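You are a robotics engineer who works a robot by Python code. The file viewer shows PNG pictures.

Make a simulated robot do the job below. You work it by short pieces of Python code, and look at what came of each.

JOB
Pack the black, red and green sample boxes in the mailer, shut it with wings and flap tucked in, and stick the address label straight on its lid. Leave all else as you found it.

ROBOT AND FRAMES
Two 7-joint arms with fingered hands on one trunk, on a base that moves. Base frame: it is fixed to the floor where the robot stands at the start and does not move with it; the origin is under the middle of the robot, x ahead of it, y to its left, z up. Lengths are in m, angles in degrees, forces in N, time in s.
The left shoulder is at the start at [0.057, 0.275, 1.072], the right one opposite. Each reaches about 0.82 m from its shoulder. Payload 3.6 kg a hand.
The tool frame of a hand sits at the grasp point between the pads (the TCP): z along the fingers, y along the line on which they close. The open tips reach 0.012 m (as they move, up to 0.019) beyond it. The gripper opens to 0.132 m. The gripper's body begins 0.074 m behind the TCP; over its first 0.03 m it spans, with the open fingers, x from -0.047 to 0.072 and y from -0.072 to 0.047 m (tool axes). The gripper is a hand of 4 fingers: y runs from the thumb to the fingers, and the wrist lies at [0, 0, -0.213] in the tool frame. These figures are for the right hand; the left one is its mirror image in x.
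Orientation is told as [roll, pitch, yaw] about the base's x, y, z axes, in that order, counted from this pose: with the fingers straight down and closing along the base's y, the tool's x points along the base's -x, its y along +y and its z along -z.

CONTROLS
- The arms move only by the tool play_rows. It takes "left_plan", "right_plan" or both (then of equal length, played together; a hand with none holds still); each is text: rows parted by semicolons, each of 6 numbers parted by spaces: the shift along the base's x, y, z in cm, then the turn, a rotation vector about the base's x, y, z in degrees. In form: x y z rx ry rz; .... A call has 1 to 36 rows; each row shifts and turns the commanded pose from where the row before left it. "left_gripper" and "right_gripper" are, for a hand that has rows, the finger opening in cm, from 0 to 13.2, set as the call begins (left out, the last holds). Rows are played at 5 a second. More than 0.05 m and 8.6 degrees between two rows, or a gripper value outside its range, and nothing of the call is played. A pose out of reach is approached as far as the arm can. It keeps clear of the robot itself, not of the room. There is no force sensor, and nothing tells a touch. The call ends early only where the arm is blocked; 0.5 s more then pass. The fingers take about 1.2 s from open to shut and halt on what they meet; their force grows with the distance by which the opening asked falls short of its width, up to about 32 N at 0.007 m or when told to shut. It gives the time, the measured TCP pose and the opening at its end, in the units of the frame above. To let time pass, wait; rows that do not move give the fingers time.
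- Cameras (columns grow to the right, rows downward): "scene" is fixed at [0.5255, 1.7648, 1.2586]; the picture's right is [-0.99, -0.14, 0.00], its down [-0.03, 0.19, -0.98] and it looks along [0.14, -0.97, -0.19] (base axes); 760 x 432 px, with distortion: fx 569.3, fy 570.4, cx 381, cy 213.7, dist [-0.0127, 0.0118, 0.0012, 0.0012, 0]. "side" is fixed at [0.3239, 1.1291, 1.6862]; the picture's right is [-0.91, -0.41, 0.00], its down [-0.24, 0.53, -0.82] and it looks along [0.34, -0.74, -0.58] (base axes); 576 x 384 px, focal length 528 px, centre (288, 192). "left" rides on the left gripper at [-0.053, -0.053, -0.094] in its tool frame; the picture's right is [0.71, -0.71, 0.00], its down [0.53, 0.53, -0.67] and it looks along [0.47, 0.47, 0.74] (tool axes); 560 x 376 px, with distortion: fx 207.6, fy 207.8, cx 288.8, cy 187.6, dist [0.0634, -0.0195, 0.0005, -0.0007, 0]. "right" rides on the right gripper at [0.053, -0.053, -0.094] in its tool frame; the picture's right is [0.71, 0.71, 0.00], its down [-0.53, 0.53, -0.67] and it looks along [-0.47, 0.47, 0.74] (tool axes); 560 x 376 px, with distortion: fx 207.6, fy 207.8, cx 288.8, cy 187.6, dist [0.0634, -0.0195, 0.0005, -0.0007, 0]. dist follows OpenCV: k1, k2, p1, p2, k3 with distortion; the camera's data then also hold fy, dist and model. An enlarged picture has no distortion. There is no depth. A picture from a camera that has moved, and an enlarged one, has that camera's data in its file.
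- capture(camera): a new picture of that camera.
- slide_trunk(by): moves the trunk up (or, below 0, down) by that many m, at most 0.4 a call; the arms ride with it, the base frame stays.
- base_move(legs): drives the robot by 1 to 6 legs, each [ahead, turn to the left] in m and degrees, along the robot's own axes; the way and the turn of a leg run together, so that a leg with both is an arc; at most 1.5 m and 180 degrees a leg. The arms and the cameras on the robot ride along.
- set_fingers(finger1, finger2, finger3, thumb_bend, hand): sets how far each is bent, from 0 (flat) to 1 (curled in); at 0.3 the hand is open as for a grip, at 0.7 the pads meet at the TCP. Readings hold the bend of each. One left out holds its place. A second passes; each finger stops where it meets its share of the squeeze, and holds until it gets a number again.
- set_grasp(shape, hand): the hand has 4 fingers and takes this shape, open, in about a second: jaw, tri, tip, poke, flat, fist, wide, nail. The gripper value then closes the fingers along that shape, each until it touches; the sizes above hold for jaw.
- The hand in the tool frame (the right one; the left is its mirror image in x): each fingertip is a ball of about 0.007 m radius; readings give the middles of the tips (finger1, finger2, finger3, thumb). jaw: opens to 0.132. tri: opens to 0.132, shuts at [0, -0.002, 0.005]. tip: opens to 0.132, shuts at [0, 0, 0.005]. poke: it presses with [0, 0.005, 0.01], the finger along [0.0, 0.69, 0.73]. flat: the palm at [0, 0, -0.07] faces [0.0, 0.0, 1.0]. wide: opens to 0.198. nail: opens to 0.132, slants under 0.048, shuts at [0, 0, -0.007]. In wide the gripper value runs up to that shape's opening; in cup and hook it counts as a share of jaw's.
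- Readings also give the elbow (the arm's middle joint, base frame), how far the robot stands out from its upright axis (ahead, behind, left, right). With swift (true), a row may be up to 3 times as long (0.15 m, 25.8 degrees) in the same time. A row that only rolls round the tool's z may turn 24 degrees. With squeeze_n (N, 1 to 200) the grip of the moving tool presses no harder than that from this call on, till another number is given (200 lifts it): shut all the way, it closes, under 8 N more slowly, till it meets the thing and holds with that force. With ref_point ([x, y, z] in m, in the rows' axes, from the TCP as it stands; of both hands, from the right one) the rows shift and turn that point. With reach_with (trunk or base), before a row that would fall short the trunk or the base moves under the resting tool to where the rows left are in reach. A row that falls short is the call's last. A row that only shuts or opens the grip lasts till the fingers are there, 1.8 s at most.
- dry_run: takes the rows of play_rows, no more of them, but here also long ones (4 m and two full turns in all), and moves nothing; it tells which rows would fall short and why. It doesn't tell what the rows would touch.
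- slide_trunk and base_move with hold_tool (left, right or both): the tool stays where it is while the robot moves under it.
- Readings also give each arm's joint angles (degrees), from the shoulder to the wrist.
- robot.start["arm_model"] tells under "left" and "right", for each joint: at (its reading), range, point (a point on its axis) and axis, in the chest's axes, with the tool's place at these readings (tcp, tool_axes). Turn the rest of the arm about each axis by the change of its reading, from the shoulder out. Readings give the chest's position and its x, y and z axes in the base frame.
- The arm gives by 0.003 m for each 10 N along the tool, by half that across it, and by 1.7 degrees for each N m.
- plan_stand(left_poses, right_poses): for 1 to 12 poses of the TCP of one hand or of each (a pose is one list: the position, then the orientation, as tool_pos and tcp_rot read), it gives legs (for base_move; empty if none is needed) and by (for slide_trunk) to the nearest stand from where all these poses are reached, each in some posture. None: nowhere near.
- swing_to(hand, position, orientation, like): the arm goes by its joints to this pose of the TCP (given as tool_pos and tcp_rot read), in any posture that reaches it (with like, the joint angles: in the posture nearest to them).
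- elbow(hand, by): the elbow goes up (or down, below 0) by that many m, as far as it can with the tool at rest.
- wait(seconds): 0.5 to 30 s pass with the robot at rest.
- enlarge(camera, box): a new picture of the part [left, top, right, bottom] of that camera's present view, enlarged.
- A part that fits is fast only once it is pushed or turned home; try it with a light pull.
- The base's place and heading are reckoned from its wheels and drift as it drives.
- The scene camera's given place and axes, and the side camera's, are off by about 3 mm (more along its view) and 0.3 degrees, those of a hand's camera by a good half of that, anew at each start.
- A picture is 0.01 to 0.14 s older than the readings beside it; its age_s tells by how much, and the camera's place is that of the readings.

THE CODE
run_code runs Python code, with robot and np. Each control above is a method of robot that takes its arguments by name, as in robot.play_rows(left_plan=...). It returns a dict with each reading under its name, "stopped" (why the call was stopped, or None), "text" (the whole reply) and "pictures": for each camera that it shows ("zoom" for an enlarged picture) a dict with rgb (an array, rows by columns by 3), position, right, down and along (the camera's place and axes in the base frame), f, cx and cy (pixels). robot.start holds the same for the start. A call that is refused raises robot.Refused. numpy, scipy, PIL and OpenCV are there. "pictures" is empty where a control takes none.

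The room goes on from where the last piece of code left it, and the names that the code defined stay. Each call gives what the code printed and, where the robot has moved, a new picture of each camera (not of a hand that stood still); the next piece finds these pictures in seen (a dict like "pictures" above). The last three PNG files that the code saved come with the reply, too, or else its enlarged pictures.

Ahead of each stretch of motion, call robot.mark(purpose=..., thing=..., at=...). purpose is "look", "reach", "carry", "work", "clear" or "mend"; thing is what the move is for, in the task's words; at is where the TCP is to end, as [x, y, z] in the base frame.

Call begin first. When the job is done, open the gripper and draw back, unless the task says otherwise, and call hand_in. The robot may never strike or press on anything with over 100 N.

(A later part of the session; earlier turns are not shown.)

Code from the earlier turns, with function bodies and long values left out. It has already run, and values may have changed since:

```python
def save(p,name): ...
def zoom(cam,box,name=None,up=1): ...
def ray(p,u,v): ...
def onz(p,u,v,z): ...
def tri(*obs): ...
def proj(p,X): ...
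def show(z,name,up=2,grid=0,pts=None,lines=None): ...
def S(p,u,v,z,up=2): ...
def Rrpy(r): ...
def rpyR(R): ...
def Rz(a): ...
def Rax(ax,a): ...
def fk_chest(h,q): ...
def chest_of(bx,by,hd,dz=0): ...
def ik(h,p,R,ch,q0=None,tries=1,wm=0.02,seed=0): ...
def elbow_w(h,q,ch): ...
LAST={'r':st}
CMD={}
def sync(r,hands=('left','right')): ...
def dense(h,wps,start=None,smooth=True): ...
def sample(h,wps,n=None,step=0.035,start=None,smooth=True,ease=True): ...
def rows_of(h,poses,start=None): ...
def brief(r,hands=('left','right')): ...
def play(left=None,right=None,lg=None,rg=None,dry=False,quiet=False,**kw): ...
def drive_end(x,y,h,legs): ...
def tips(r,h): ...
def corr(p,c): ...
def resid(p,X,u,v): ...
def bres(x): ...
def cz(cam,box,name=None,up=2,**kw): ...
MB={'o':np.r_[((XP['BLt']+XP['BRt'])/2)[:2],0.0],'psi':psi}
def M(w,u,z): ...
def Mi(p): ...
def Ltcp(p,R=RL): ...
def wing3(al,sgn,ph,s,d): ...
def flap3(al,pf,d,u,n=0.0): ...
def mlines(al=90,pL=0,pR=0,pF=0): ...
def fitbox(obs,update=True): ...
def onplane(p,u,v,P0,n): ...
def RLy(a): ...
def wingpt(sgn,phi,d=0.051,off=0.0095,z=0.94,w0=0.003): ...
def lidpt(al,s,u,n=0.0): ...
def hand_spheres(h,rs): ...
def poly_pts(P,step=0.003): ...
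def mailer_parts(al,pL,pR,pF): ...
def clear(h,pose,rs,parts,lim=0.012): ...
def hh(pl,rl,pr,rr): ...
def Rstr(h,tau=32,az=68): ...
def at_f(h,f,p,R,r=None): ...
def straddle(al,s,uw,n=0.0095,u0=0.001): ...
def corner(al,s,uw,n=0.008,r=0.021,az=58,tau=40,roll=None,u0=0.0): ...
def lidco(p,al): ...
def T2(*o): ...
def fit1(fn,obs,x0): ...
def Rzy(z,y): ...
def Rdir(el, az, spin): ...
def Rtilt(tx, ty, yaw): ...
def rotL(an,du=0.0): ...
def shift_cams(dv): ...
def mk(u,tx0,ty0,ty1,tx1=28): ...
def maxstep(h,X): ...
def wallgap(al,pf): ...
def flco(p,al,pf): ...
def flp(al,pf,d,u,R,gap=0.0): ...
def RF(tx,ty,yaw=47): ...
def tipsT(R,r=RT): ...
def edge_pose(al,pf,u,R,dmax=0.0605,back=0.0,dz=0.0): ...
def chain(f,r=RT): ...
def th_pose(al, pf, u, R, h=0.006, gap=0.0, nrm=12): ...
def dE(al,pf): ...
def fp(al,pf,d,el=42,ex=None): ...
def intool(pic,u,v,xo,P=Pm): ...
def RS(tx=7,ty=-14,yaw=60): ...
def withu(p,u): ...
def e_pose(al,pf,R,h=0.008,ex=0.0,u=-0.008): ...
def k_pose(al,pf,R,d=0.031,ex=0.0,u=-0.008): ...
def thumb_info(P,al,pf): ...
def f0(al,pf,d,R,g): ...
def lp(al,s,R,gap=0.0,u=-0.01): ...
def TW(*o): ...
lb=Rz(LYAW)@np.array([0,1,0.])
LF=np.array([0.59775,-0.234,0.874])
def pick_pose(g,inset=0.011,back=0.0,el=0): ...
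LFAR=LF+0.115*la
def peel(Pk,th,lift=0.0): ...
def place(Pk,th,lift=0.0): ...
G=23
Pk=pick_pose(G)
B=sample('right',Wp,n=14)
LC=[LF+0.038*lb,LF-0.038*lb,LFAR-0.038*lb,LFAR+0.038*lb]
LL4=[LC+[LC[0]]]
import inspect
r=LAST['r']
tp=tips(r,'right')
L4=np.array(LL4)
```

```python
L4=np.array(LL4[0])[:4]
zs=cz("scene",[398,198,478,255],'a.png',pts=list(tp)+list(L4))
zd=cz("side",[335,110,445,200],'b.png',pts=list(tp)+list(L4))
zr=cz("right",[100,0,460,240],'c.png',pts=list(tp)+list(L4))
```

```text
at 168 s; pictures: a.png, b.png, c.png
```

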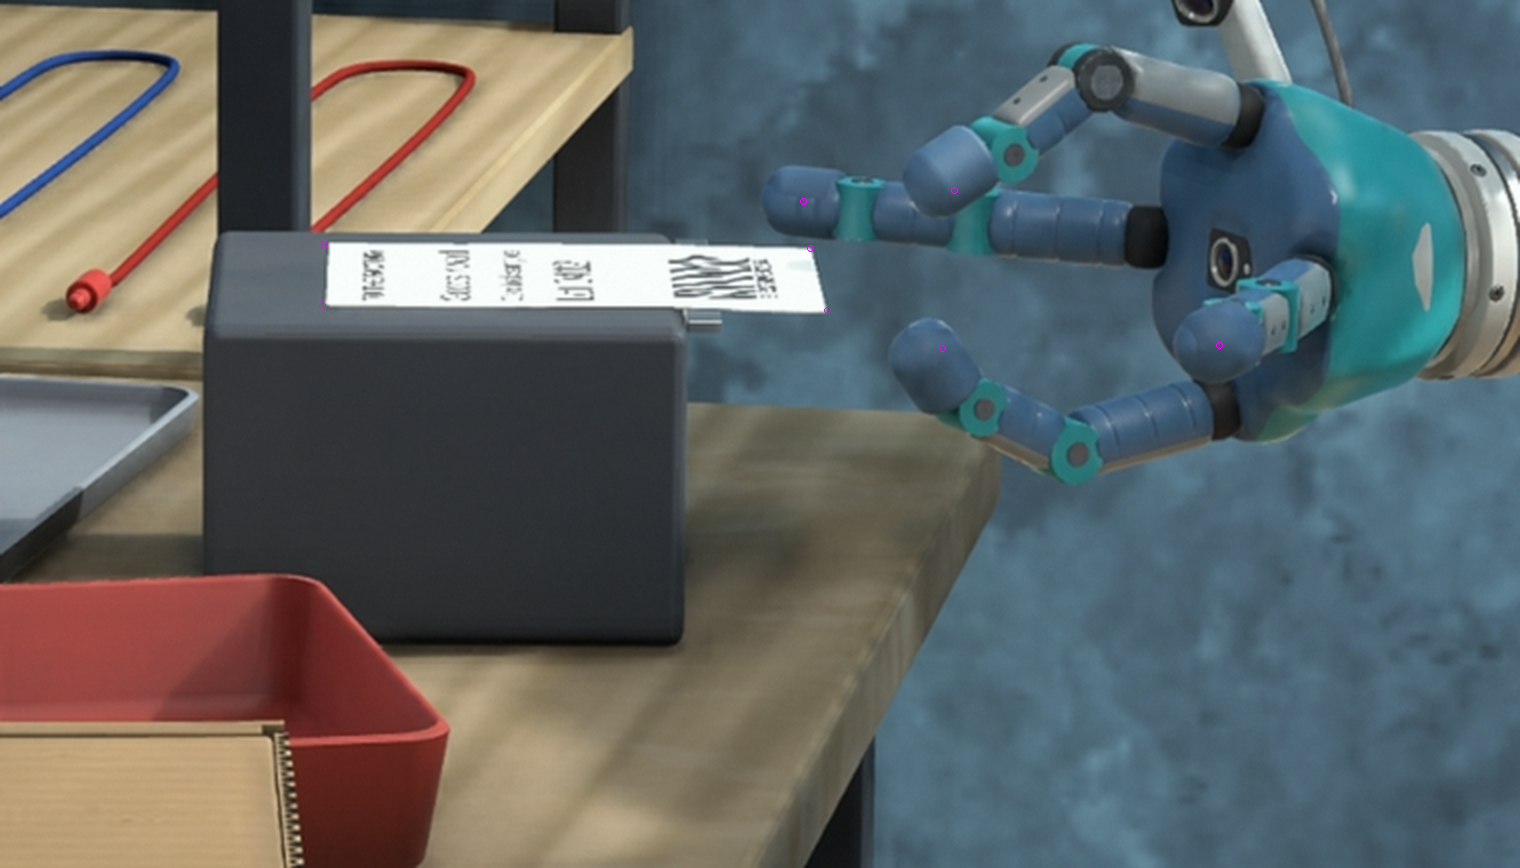

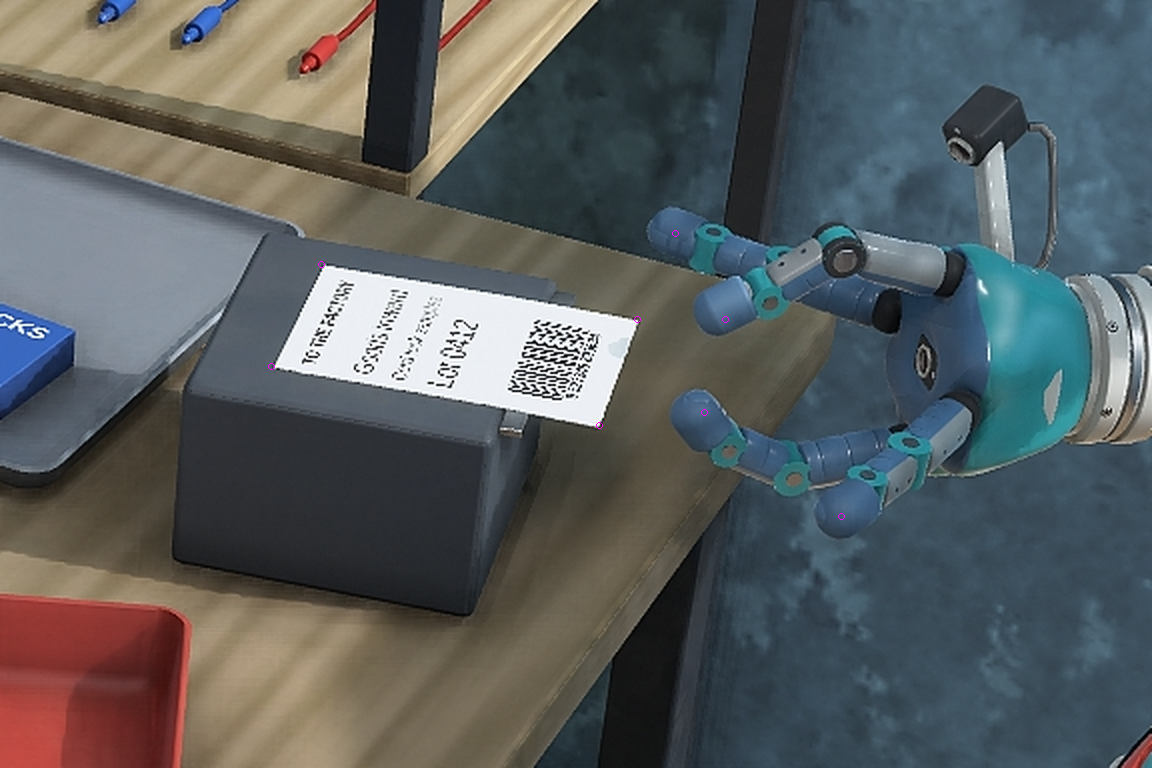

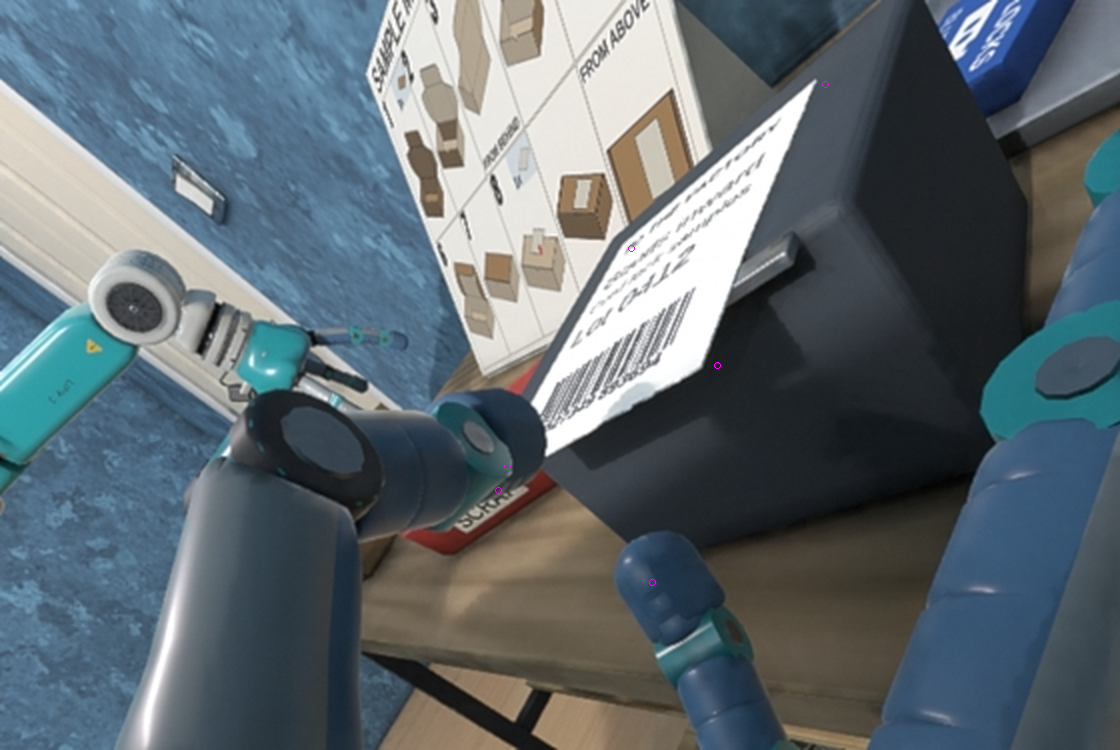

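```python
print([j['range'] for j in robot.start['arm_model']['right']['joints']] if 'joints' in robot.start['arm_model']['right'] else robot.start['arm_model']['right'])
print(rpyR(CMD['right'][1]))
Pk=pick_pose(G)
X=sample('right',[(Pk[0]+[0.002,0.0005,0.004],Pk[1])],n=4)
print(maxstep('right',X)); play(right=X,dry=True)
```

```text
{'at': [102.58, 75.81, -55.46, 101.87, -62.58, 115.23, 147.88], 'range': [[-66.0, 170.0], [-23.0, 147.0], [-147.0, 147.0], [2.0, 144.0], [-164.0, 164.0], [-115.0, 115.0], [-172.0, 172.0]], 'point': [[0.0189, -0.2145, 0.0014], [0.0385, -0.2753, 0.0249], [0.086, -0.3485, 0.0587], [0.2133, -0.5013, 0.1535], [0.2723, -0.4493, 0.2098], [0.3596, -0.2993, 0.3004], [0.3639, -0.2993, 0.2456]], 'axis': [[-0.0003, -0.9553, 0.2955], [0.2187, -0.2885, -0.9322], [0.5079, -0.7821, 0.3612], [-0.6526, -0.0756, 0.7539], [0.4459, 0.7662, 0.4628], [-0.8443, 0.5317, -0.0667], [0.0788, 0.0, -0.9969]], 'slides': [False, False, False, False, False, False, False], 'tcp': [0.3764, -0.2993, 0.0882], 'tool_axes': [[-0.9969, 0.0, -0.0788], [0.0, 1.0, 0.0], [0.0788, 0.0, -0.9969]]}
[-90.    0.  118.1]
(np.float64(0.012477514535393443), np.float64(6.4197986535250906e-15))
every row is in reach
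right fingertips at the last pose, as now bent (base frame): [[0.644, -0.322, 0.876], [0.607, -0.234, 0.858], [0.544, -0.16, 0.875], [0.605, -0.235, 0.895]]
at 168 s; pictures: scene, side
```

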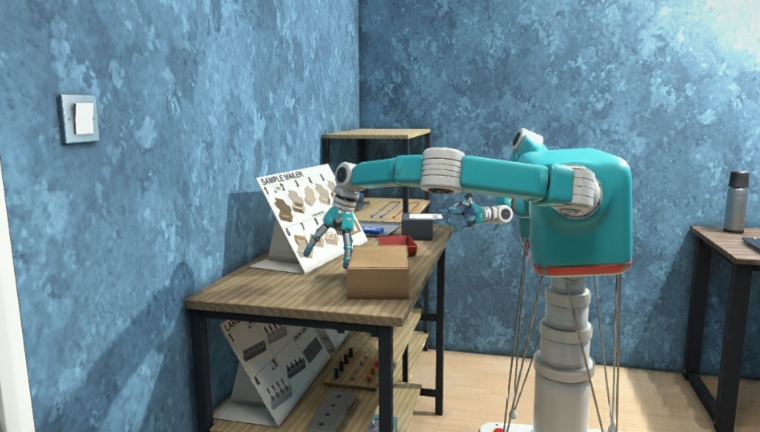

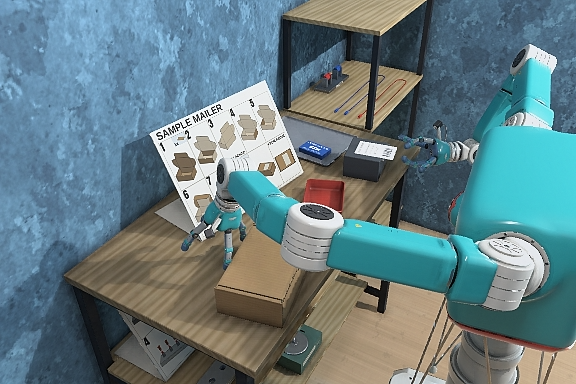

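```python
sync(LAST['r'],['right'])
Pg=(Pk[0]+[0,0,0.0013],Pk[1])
X=sample('right',[Pg],n=4)
print(maxstep('right',X))
robot.mark(purpose="reach",thing="address label",at=[float(v) for v in Pg[0]])
r=play(right=X)
tp=tips(r,'right'); print(tp)
zs=cz("scene",[398,198,478,255],'a.png',pts=list(tp)+list(L4))
zd=cz("side",[335,110,445,200],'b.png',pts=list(tp)+list(L4))
zr=cz("right",[100,0,460,240],'c.png',pts=list(tp)+list(L4))
```

```text
(np.float64(0.013352596023430719), np.float64(1.2230440243985632))
stopped: None t 169.4 base [0.2204, 0.1316, -0.1] chest [0.236, 0.1323, 1.0492]
  right [0.6052, -0.2348, 0.8763] [-90.4, -0.4, 118.3] gap 0.0238 q [37.5, 105.1, -89.9, 132.2, -93.4, -55.7, -18.1] elb [0.2948, -0.4563, 1.1118] err mm [0.9 0.6 1. ]
[[ 0.6428 -0.3224  0.8755]
 [ 0.6097 -0.2322  0.8579]
 [ 0.5507 -0.155   0.8771]
 [ 0.6096 -0.2329  0.8956]]
at 169 s; pictures: scene, right, side, a.png, b.png, c.png
```

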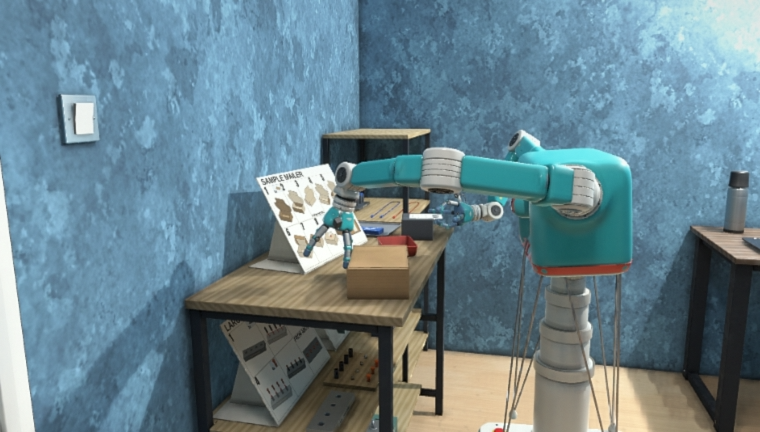

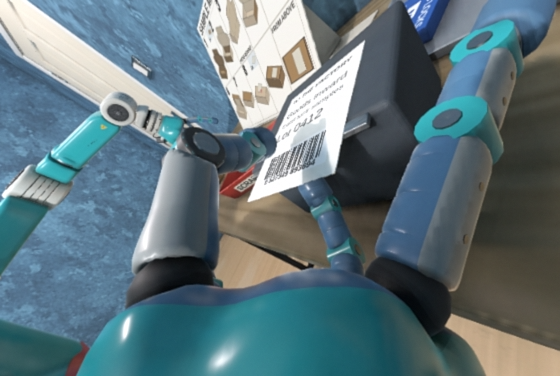

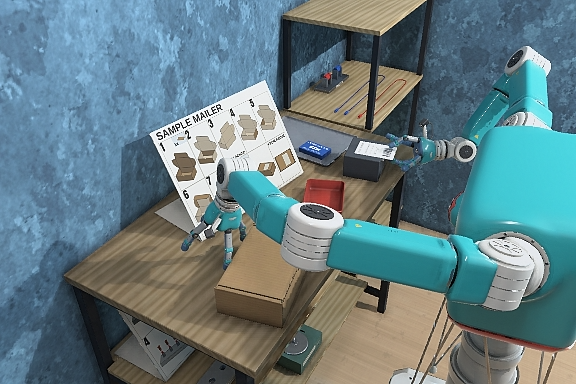

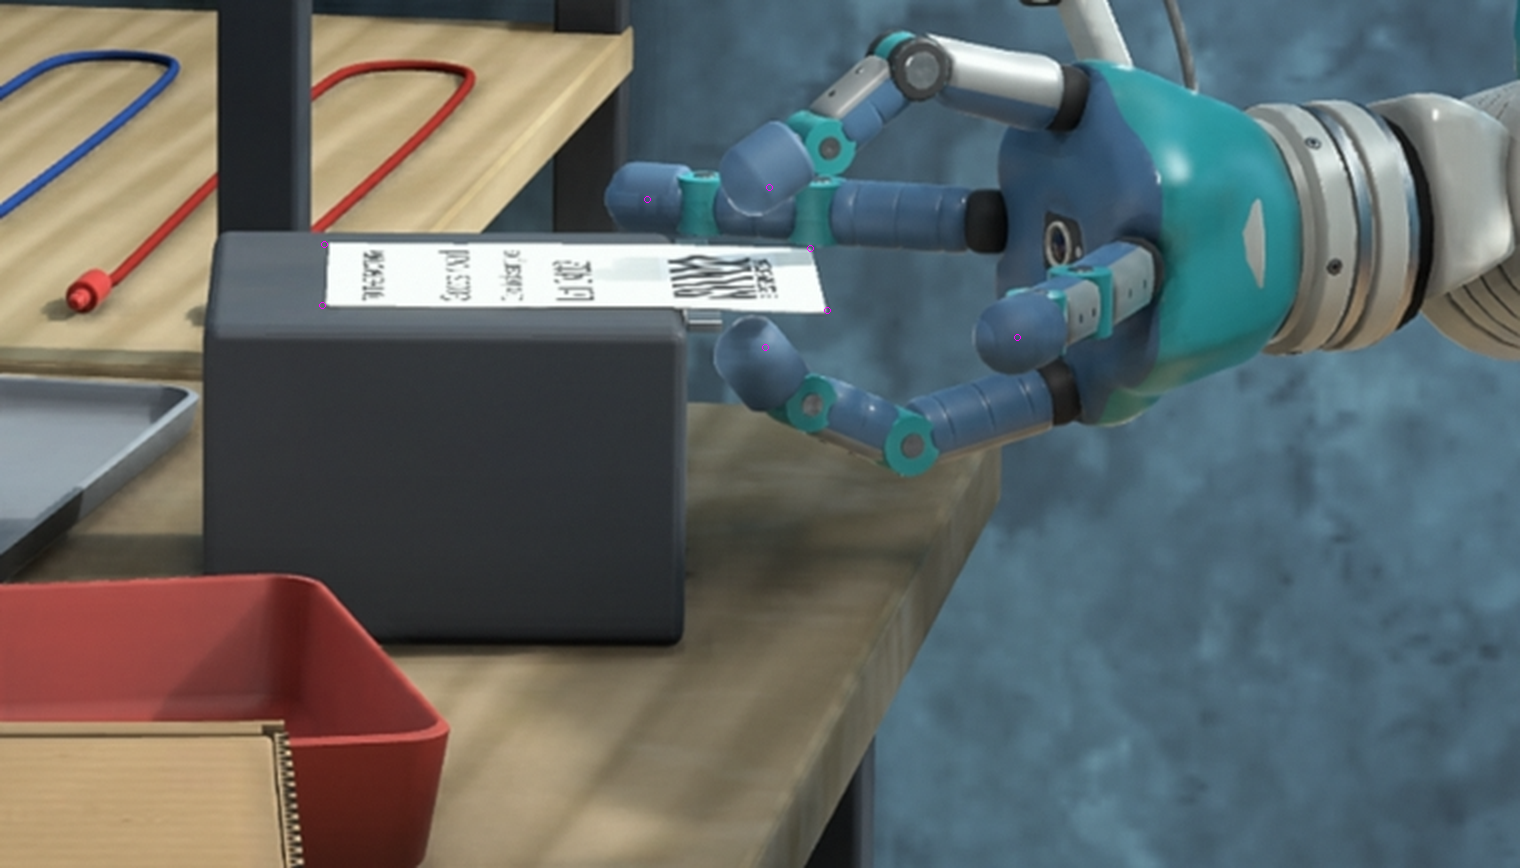

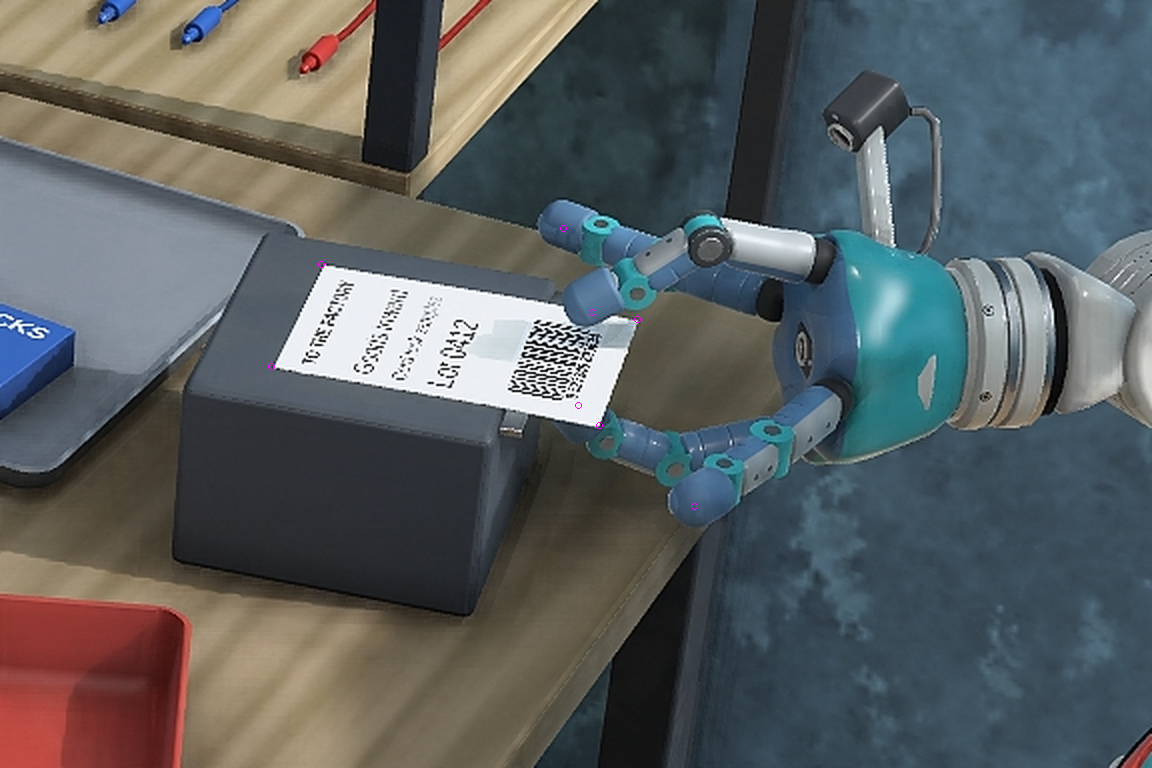

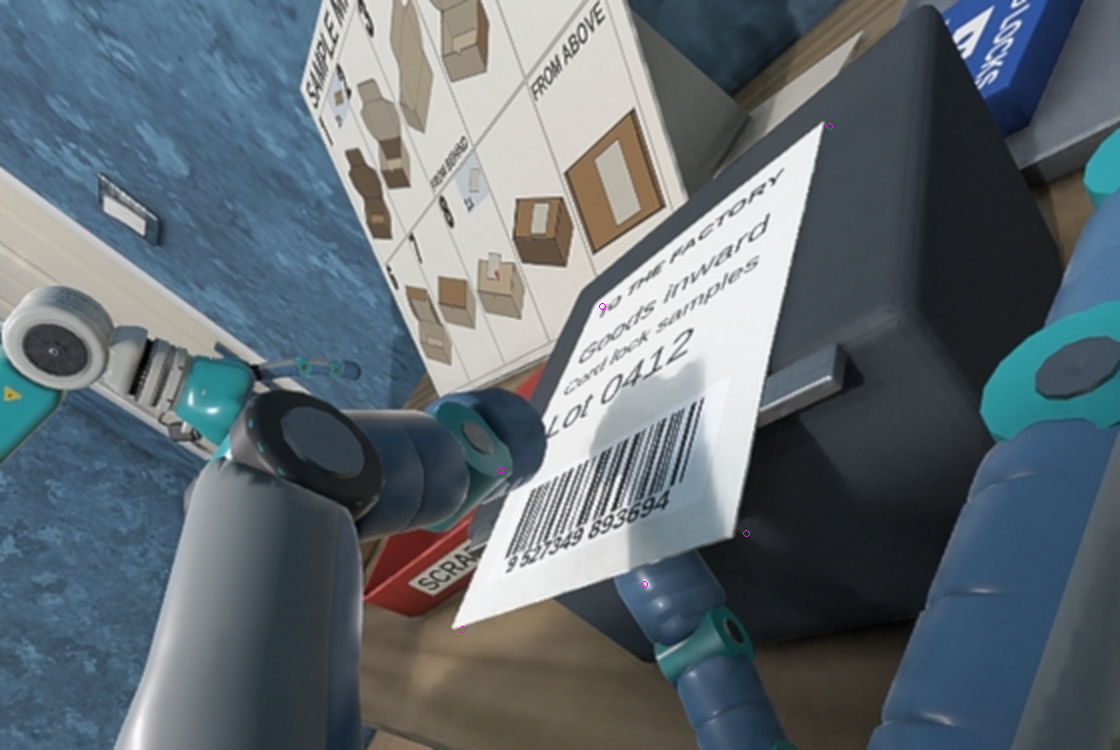

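```python
Pg=(CMD['right'][0]+[-0.001,0,-0.0015],CMD['right'][1])
robot.mark(purpose="reach",thing="address label",at=[float(v) for v in Pg[0]])
r=play(right=[Pg]*4,rg=0)
print(r['right_bend'],r['right_fingertips'])
tp=tips(r,'right'); print(tp)
zs=cz("scene",[398,198,478,255],'a.png',pts=list(tp)+list(L4))
zd=cz("side",[335,110,445,200],'b.png',pts=list(tp)+list(L4))
zr=cz("right",[100,0,460,240],'c.png',pts=list(tp)+list(L4))
```

```text
stopped: None t 170.7 base [0.2204, 0.1316, -0.1] chest [0.2359, 0.1323, 1.0492]
  right [0.6037, -0.2355, 0.8761] [-90.3, -0.4, 118.2] gap 0.0 q [37.2, 105.1, -90.0, 132.1, -93.7, -56.0, -18.1] elb [0.2956, -0.4559, 1.1115] err mm [ 0.4 -0.1  2.3]
[0.06, 0.69, 0.05, 0.7] [[0.095, 0.0001, -0.0084], [0.0003, 0.0072, 0.006], [-0.0961, -0.0002, -0.0101], [0.0002, -0.0048, 0.0055]]
[[ 0.6412 -0.3232  0.8753]
 [ 0.6091 -0.2329  0.8689]
 [ 0.5494 -0.1556  0.8769]
 [ 0.6086 -0.2331  0.8809]]
at 171 s; pictures: scene, right, side, a.png, b.png, c.png
```

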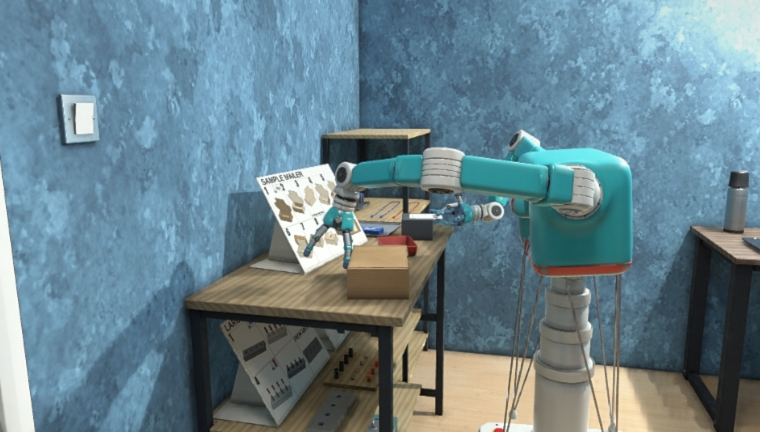

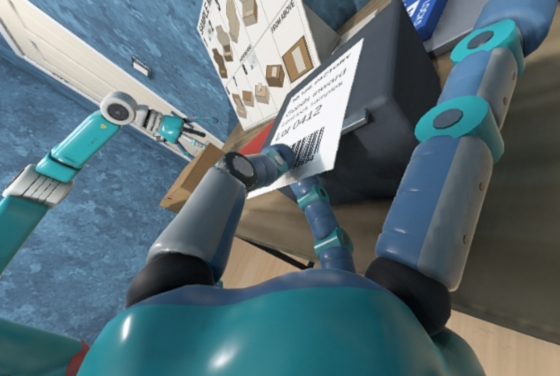

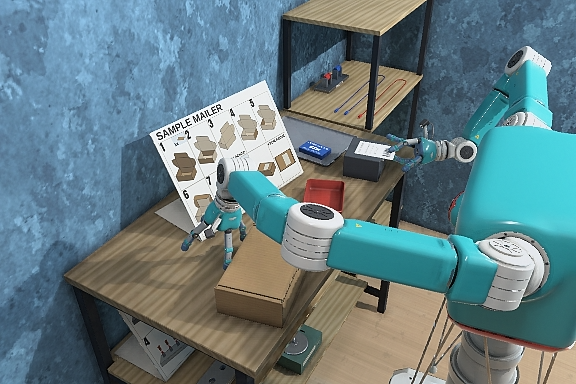

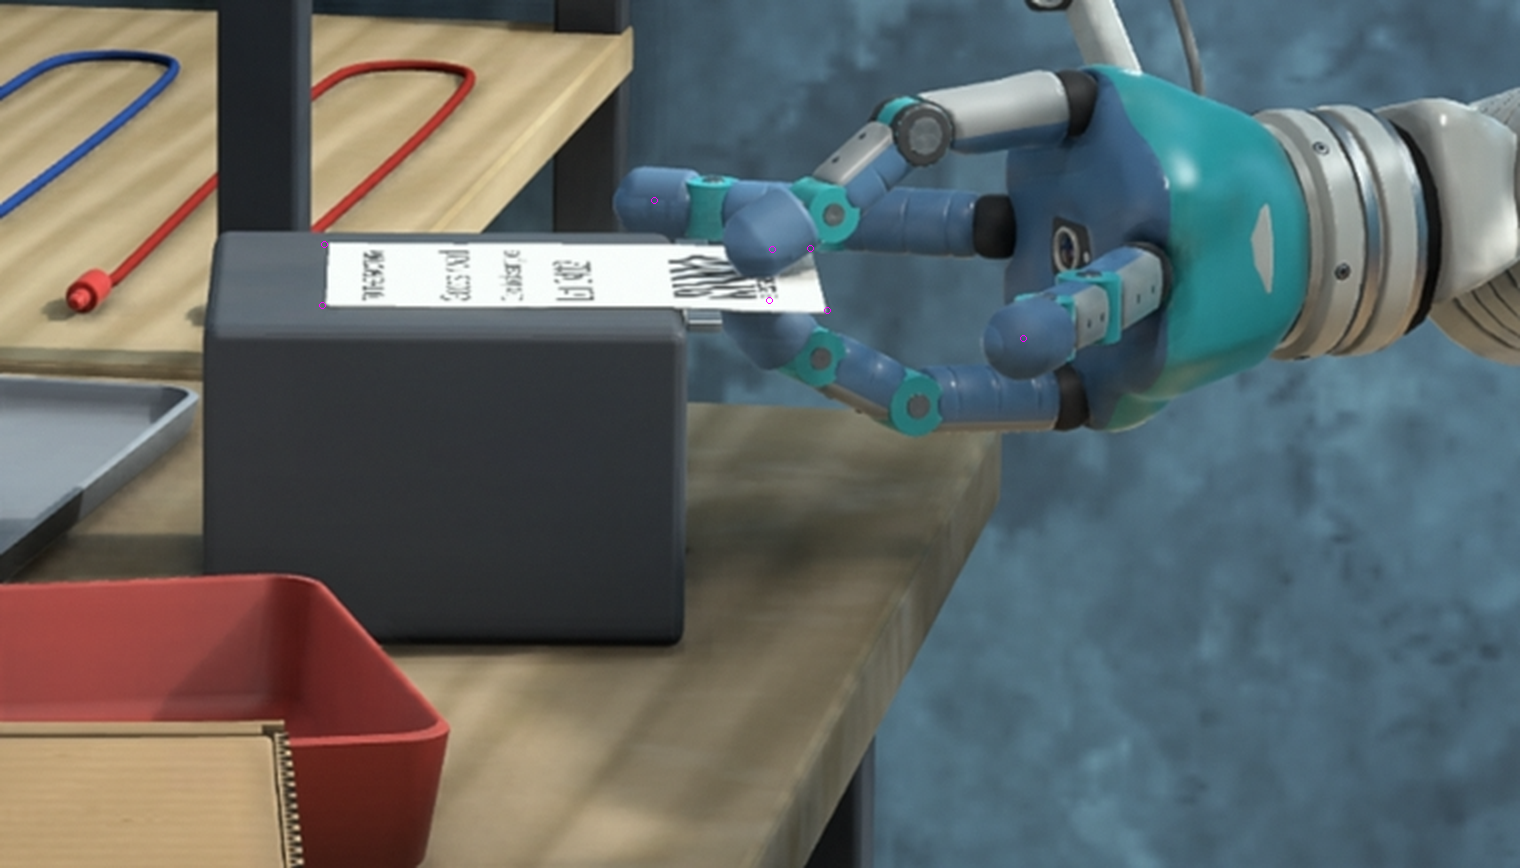

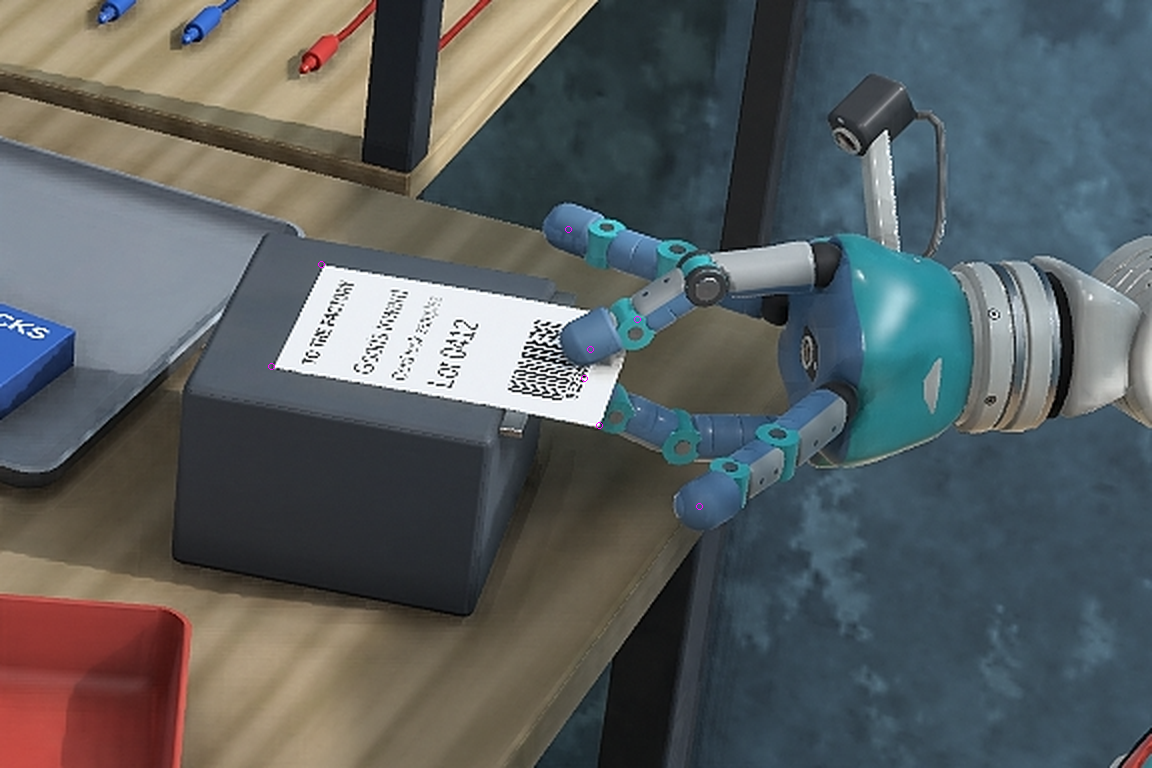

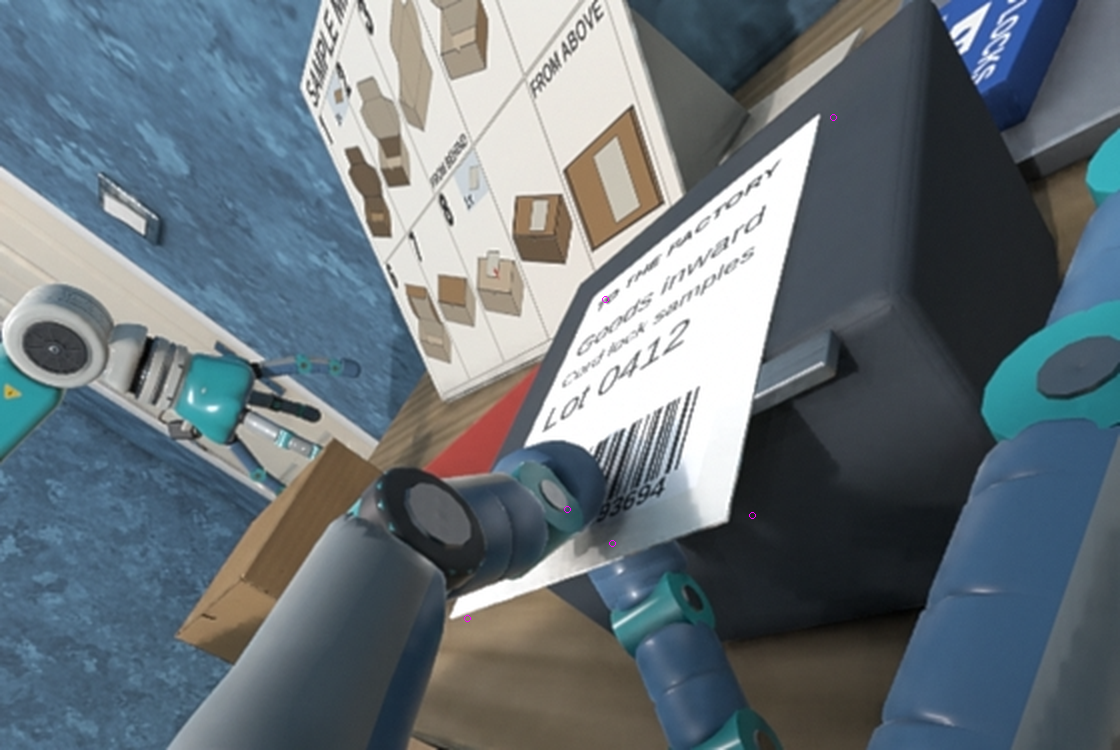

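```python
Pk=CMD['right']
wps=[peel(Pk,t) for t in (7,14)]+[peel(Pk,20,0.004),peel(Pk,20,0.035)]
X=sample('right',wps,n=14)
print(maxstep('right',X)); d=play(right=X,dry=True)
if 'every row is in reach' in d['text']:
    robot.mark(purpose="work",thing="address label (peel off the dispenser)",at=[float(v) for v in X[-1][0]])
    r=play(right=X)
    tp=tips(r,'right'); print(tp)
    Q=Rax(lb,20); Lm=(L4-LFAR)@Q.T+LFAR+[0,0,0.035]
    zs=cz("scene",[393,183,483,248],'a.png',pts=list(tp)+list(Lm))
    zd=cz("side",[335,100,445,190],'b.png',pts=list(tp)+list(Lm))
    zr=cz("right",[100,0,460,240],'c.png',pts=list(tp)+list(Lm))
```

```text
(np.float64(0.009248241582168748), np.float64(2.257029415404361))
every row is in reach
right fingertips at the last pose, as now bent (base frame): [[0.646, -0.323, 0.937], [0.613, -0.233, 0.939], [0.559, -0.155, 0.964], [0.617, -0.233, 0.951]]
stopped: None t 174.0 base [0.2204, 0.1316, -0.1] chest [0.2368, 0.1321, 1.0459]
  right [0.6109, -0.2355, 0.9481] [-71.6, -7.7, 116.7] gap 0.0 q [51.3, 127.0, -79.2, 142.2, -88.1, -20.6, 7.0] elb [0.2241, -0.4206, 1.1975] err mm [ 1.1 -0.7  1.8]
[[ 0.6471 -0.3007  0.9377]
 [ 0.6119 -0.234   0.9417]
 [ 0.5807 -0.1669  0.9567]
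 [ 0.6152 -0.234   0.9487]]
at 174 s; pictures: scene, right, side, a.png, b.png, c.png
```

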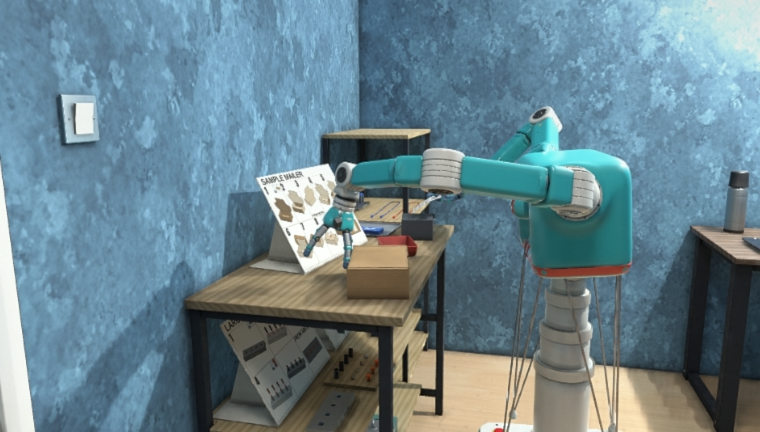

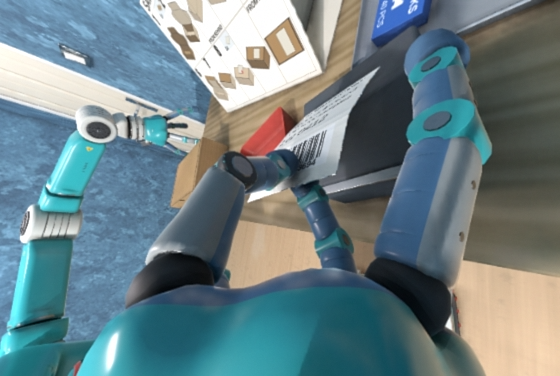

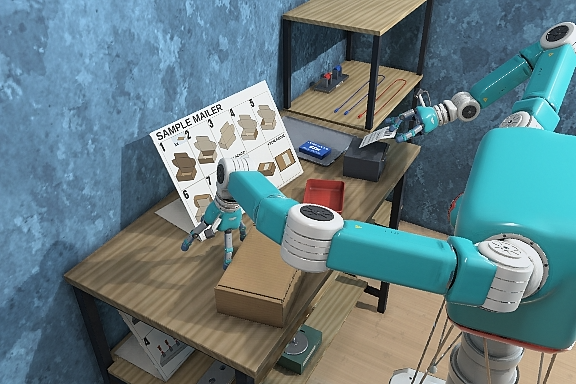

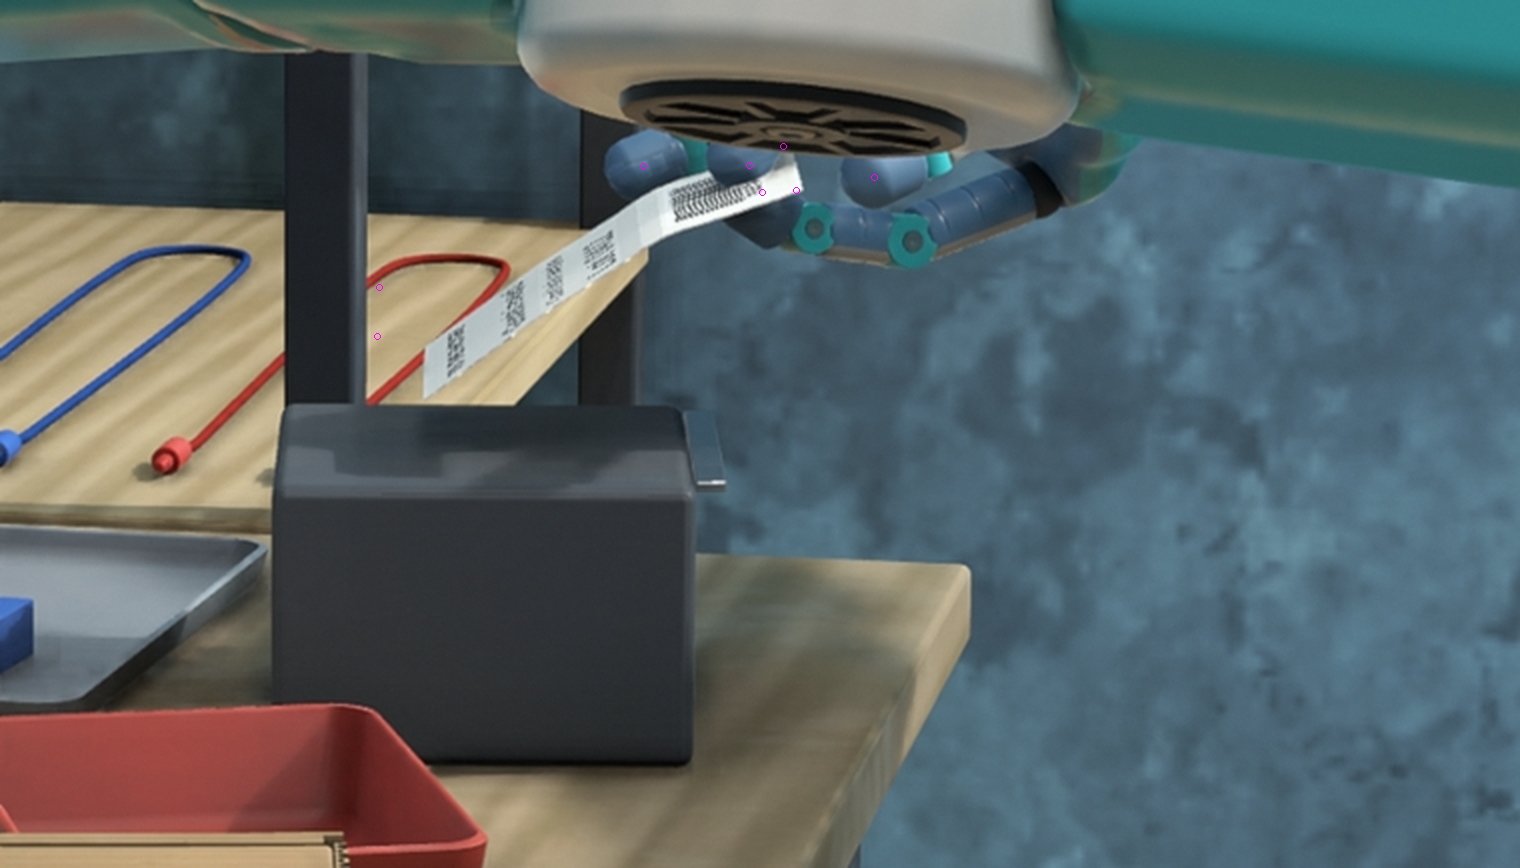

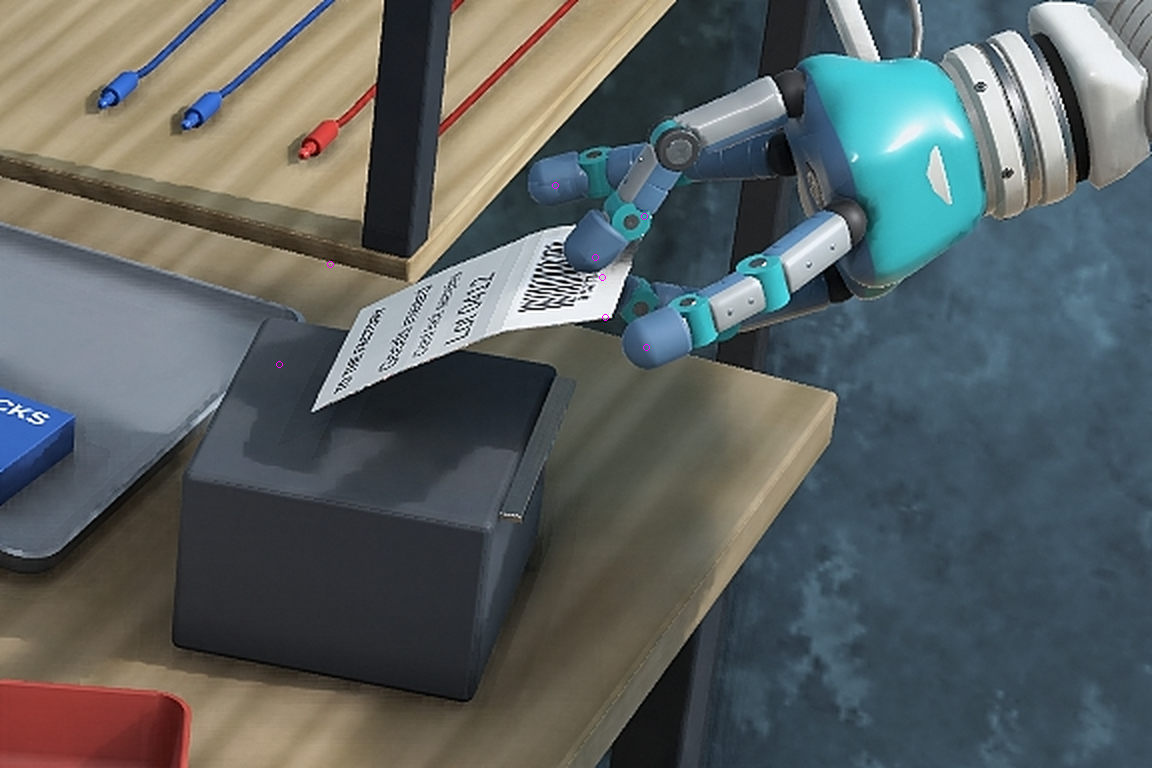

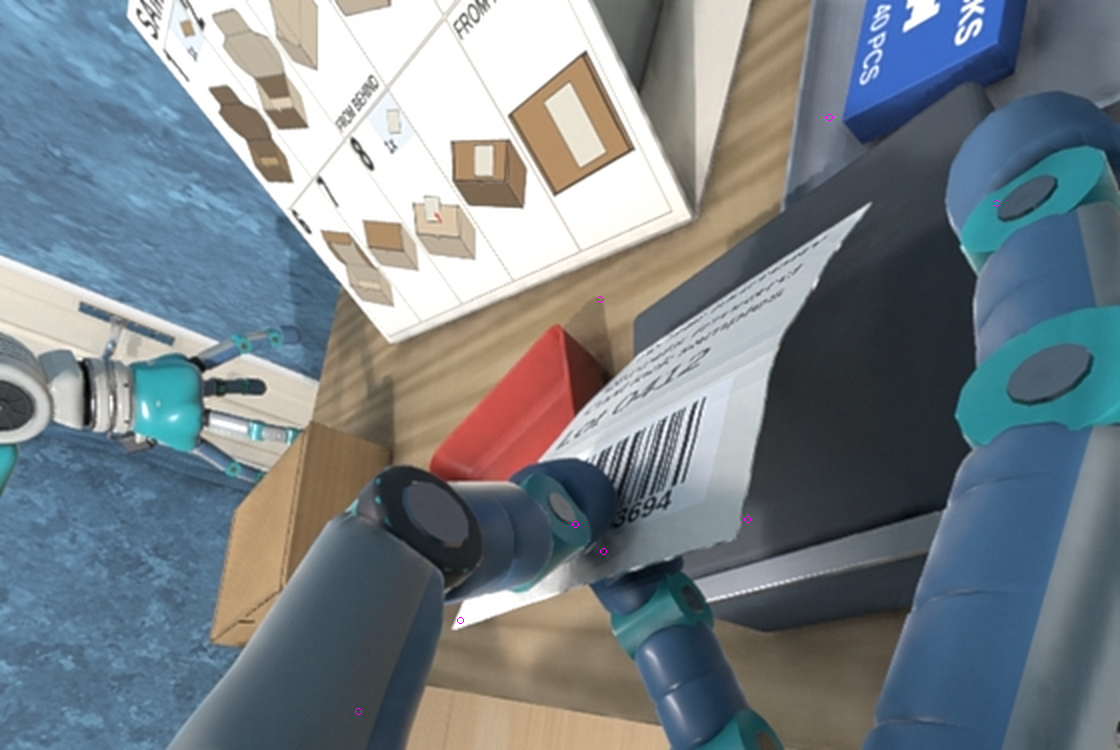

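```python
FL_,e1=TW((zs,424,397),(zd,312,411)); FR_,e2=TW((zs,426,347),(zd,359,309),(zr,871,203)); NL_,e3=TW((zs,802,192),(zd,613,319),(zr,453,629))
print(FL_,e1,FR_,e2,NL_,e3); print(np.round(Lm,4))
d=FL_-FR_; print('far edge len',np.linalg.norm(d),'yaw',np.degrees(np.arctan2(-d[0],d[1])),'roll',np.degrees(np.arcsin(d[2]/np.linalg.norm(d))))
print(TW((zs,426,347),(zd,359,309)))
print(MB, M(-0.0165,-0.0205,0.8765))
P20=place(Pk,20,0.03); print(P20[0],rpyR(P20[1]))
```

```text
[ 0.6964 -0.1873  0.893 ] [0.0002, 0.0002] [ 0.7032 -0.2626  0.893 ] [0.0005, 0.0006, 0.0001] [ 0.5992 -0.1943  0.9489] [0.0008, 0.0009, 0.0005]
[[ 0.6013 -0.1955  0.9483]
 [ 0.608  -0.2712  0.9483]
 [ 0.7157 -0.2616  0.909 ]
 [ 0.7089 -0.1859  0.909 ]]
far edge len 0.07560641507173846 yaw 5.160124170178457 roll 0.0
(array([ 0.7033, -0.2631,  0.8929]), [0.0005, 0.0005])
{'o': array([0.8108, 0.3536, 0.    ]), 'psi': np.float64(7.228093393157747)} [0.7971 0.3312 0.8765]
[0.695  0.3164 0.9438] [-71.4773  -7.6799 118.974 ]
at 174 s; pictures: none, as the robot has not moved
```

```python
Fnow=(FL_+FR_)/2; Hnow=CMD['right']
def over(w,u,h,psi=None):
    Q=Rz((MB['psi'] if psi is None else psi)-5.16)
    return (M(w,u,0.876+h)+Q@(Hnow[0]-Fnow),Q@Hnow[1])
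Hov=over(-0.0165,-0.0205,0.014); print(Hov[0],rpyR(Hov[1]))
Rp=Hnow[1]
wR=[(np.array([0.620,-0.13,0.958]),Rz(18)@Rp),(np.array([0.645,0.05,0.962]),Rz(24)@Rp),(np.array([0.685,0.22,0.957]),Rz(10)@Rp),Hov]
LRv=Rz(MB['psi'])@Rtilt(0,0,90); print(LRv)
L0=CMD['left']
wL=[(L0[0]+[0.004,0,0.03],L0[1]),(M(0.045,-0.019,0.935),Rz(MB['psi'])@Rtilt(9,0,118)),(M(0.008,-0.0205,0.935),LRv)]
XR=sample('right',wR,n=24); XL=sample('left',wL,n=24)
print(maxstep('right',XR),maxstep('left',XL))
d=play(left=XL,right=XR,dry=True)
z=cz("right",[240,40,400,220],'c.png')
z=cz("side",[360,118,402,152],'b.png')
```

```text
[0.7075 0.3181 0.9433] [-71.4773  -7.6799 118.914 ]
[[ 0.1258 -0.9921  0.    ]
 [-0.9921 -0.1258  0.    ]
 [ 0.      0.     -1.    ]]
(np.float64(0.02929098324997187), np.float64(3.819593882143109)) (np.float64(0.010262361354169131), np.float64(2.814311122533982))
every row is in reach
left fingertips at the last pose, as now bent (base frame): [[0.812, 0.406, 0.929], [0.749, 0.325, 0.929], [0.83, 0.261, 0.929], [0.893, 0.343, 0.929]]
right fingertips at the last pose, as now bent (base frame): [[0.746, 0.254, 0.934], [0.71, 0.319, 0.939], [0.675, 0.384, 0.954], [0.712, 0.319, 0.945]]
at 174 s; pictures: scene, side, c.png, b.png
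```

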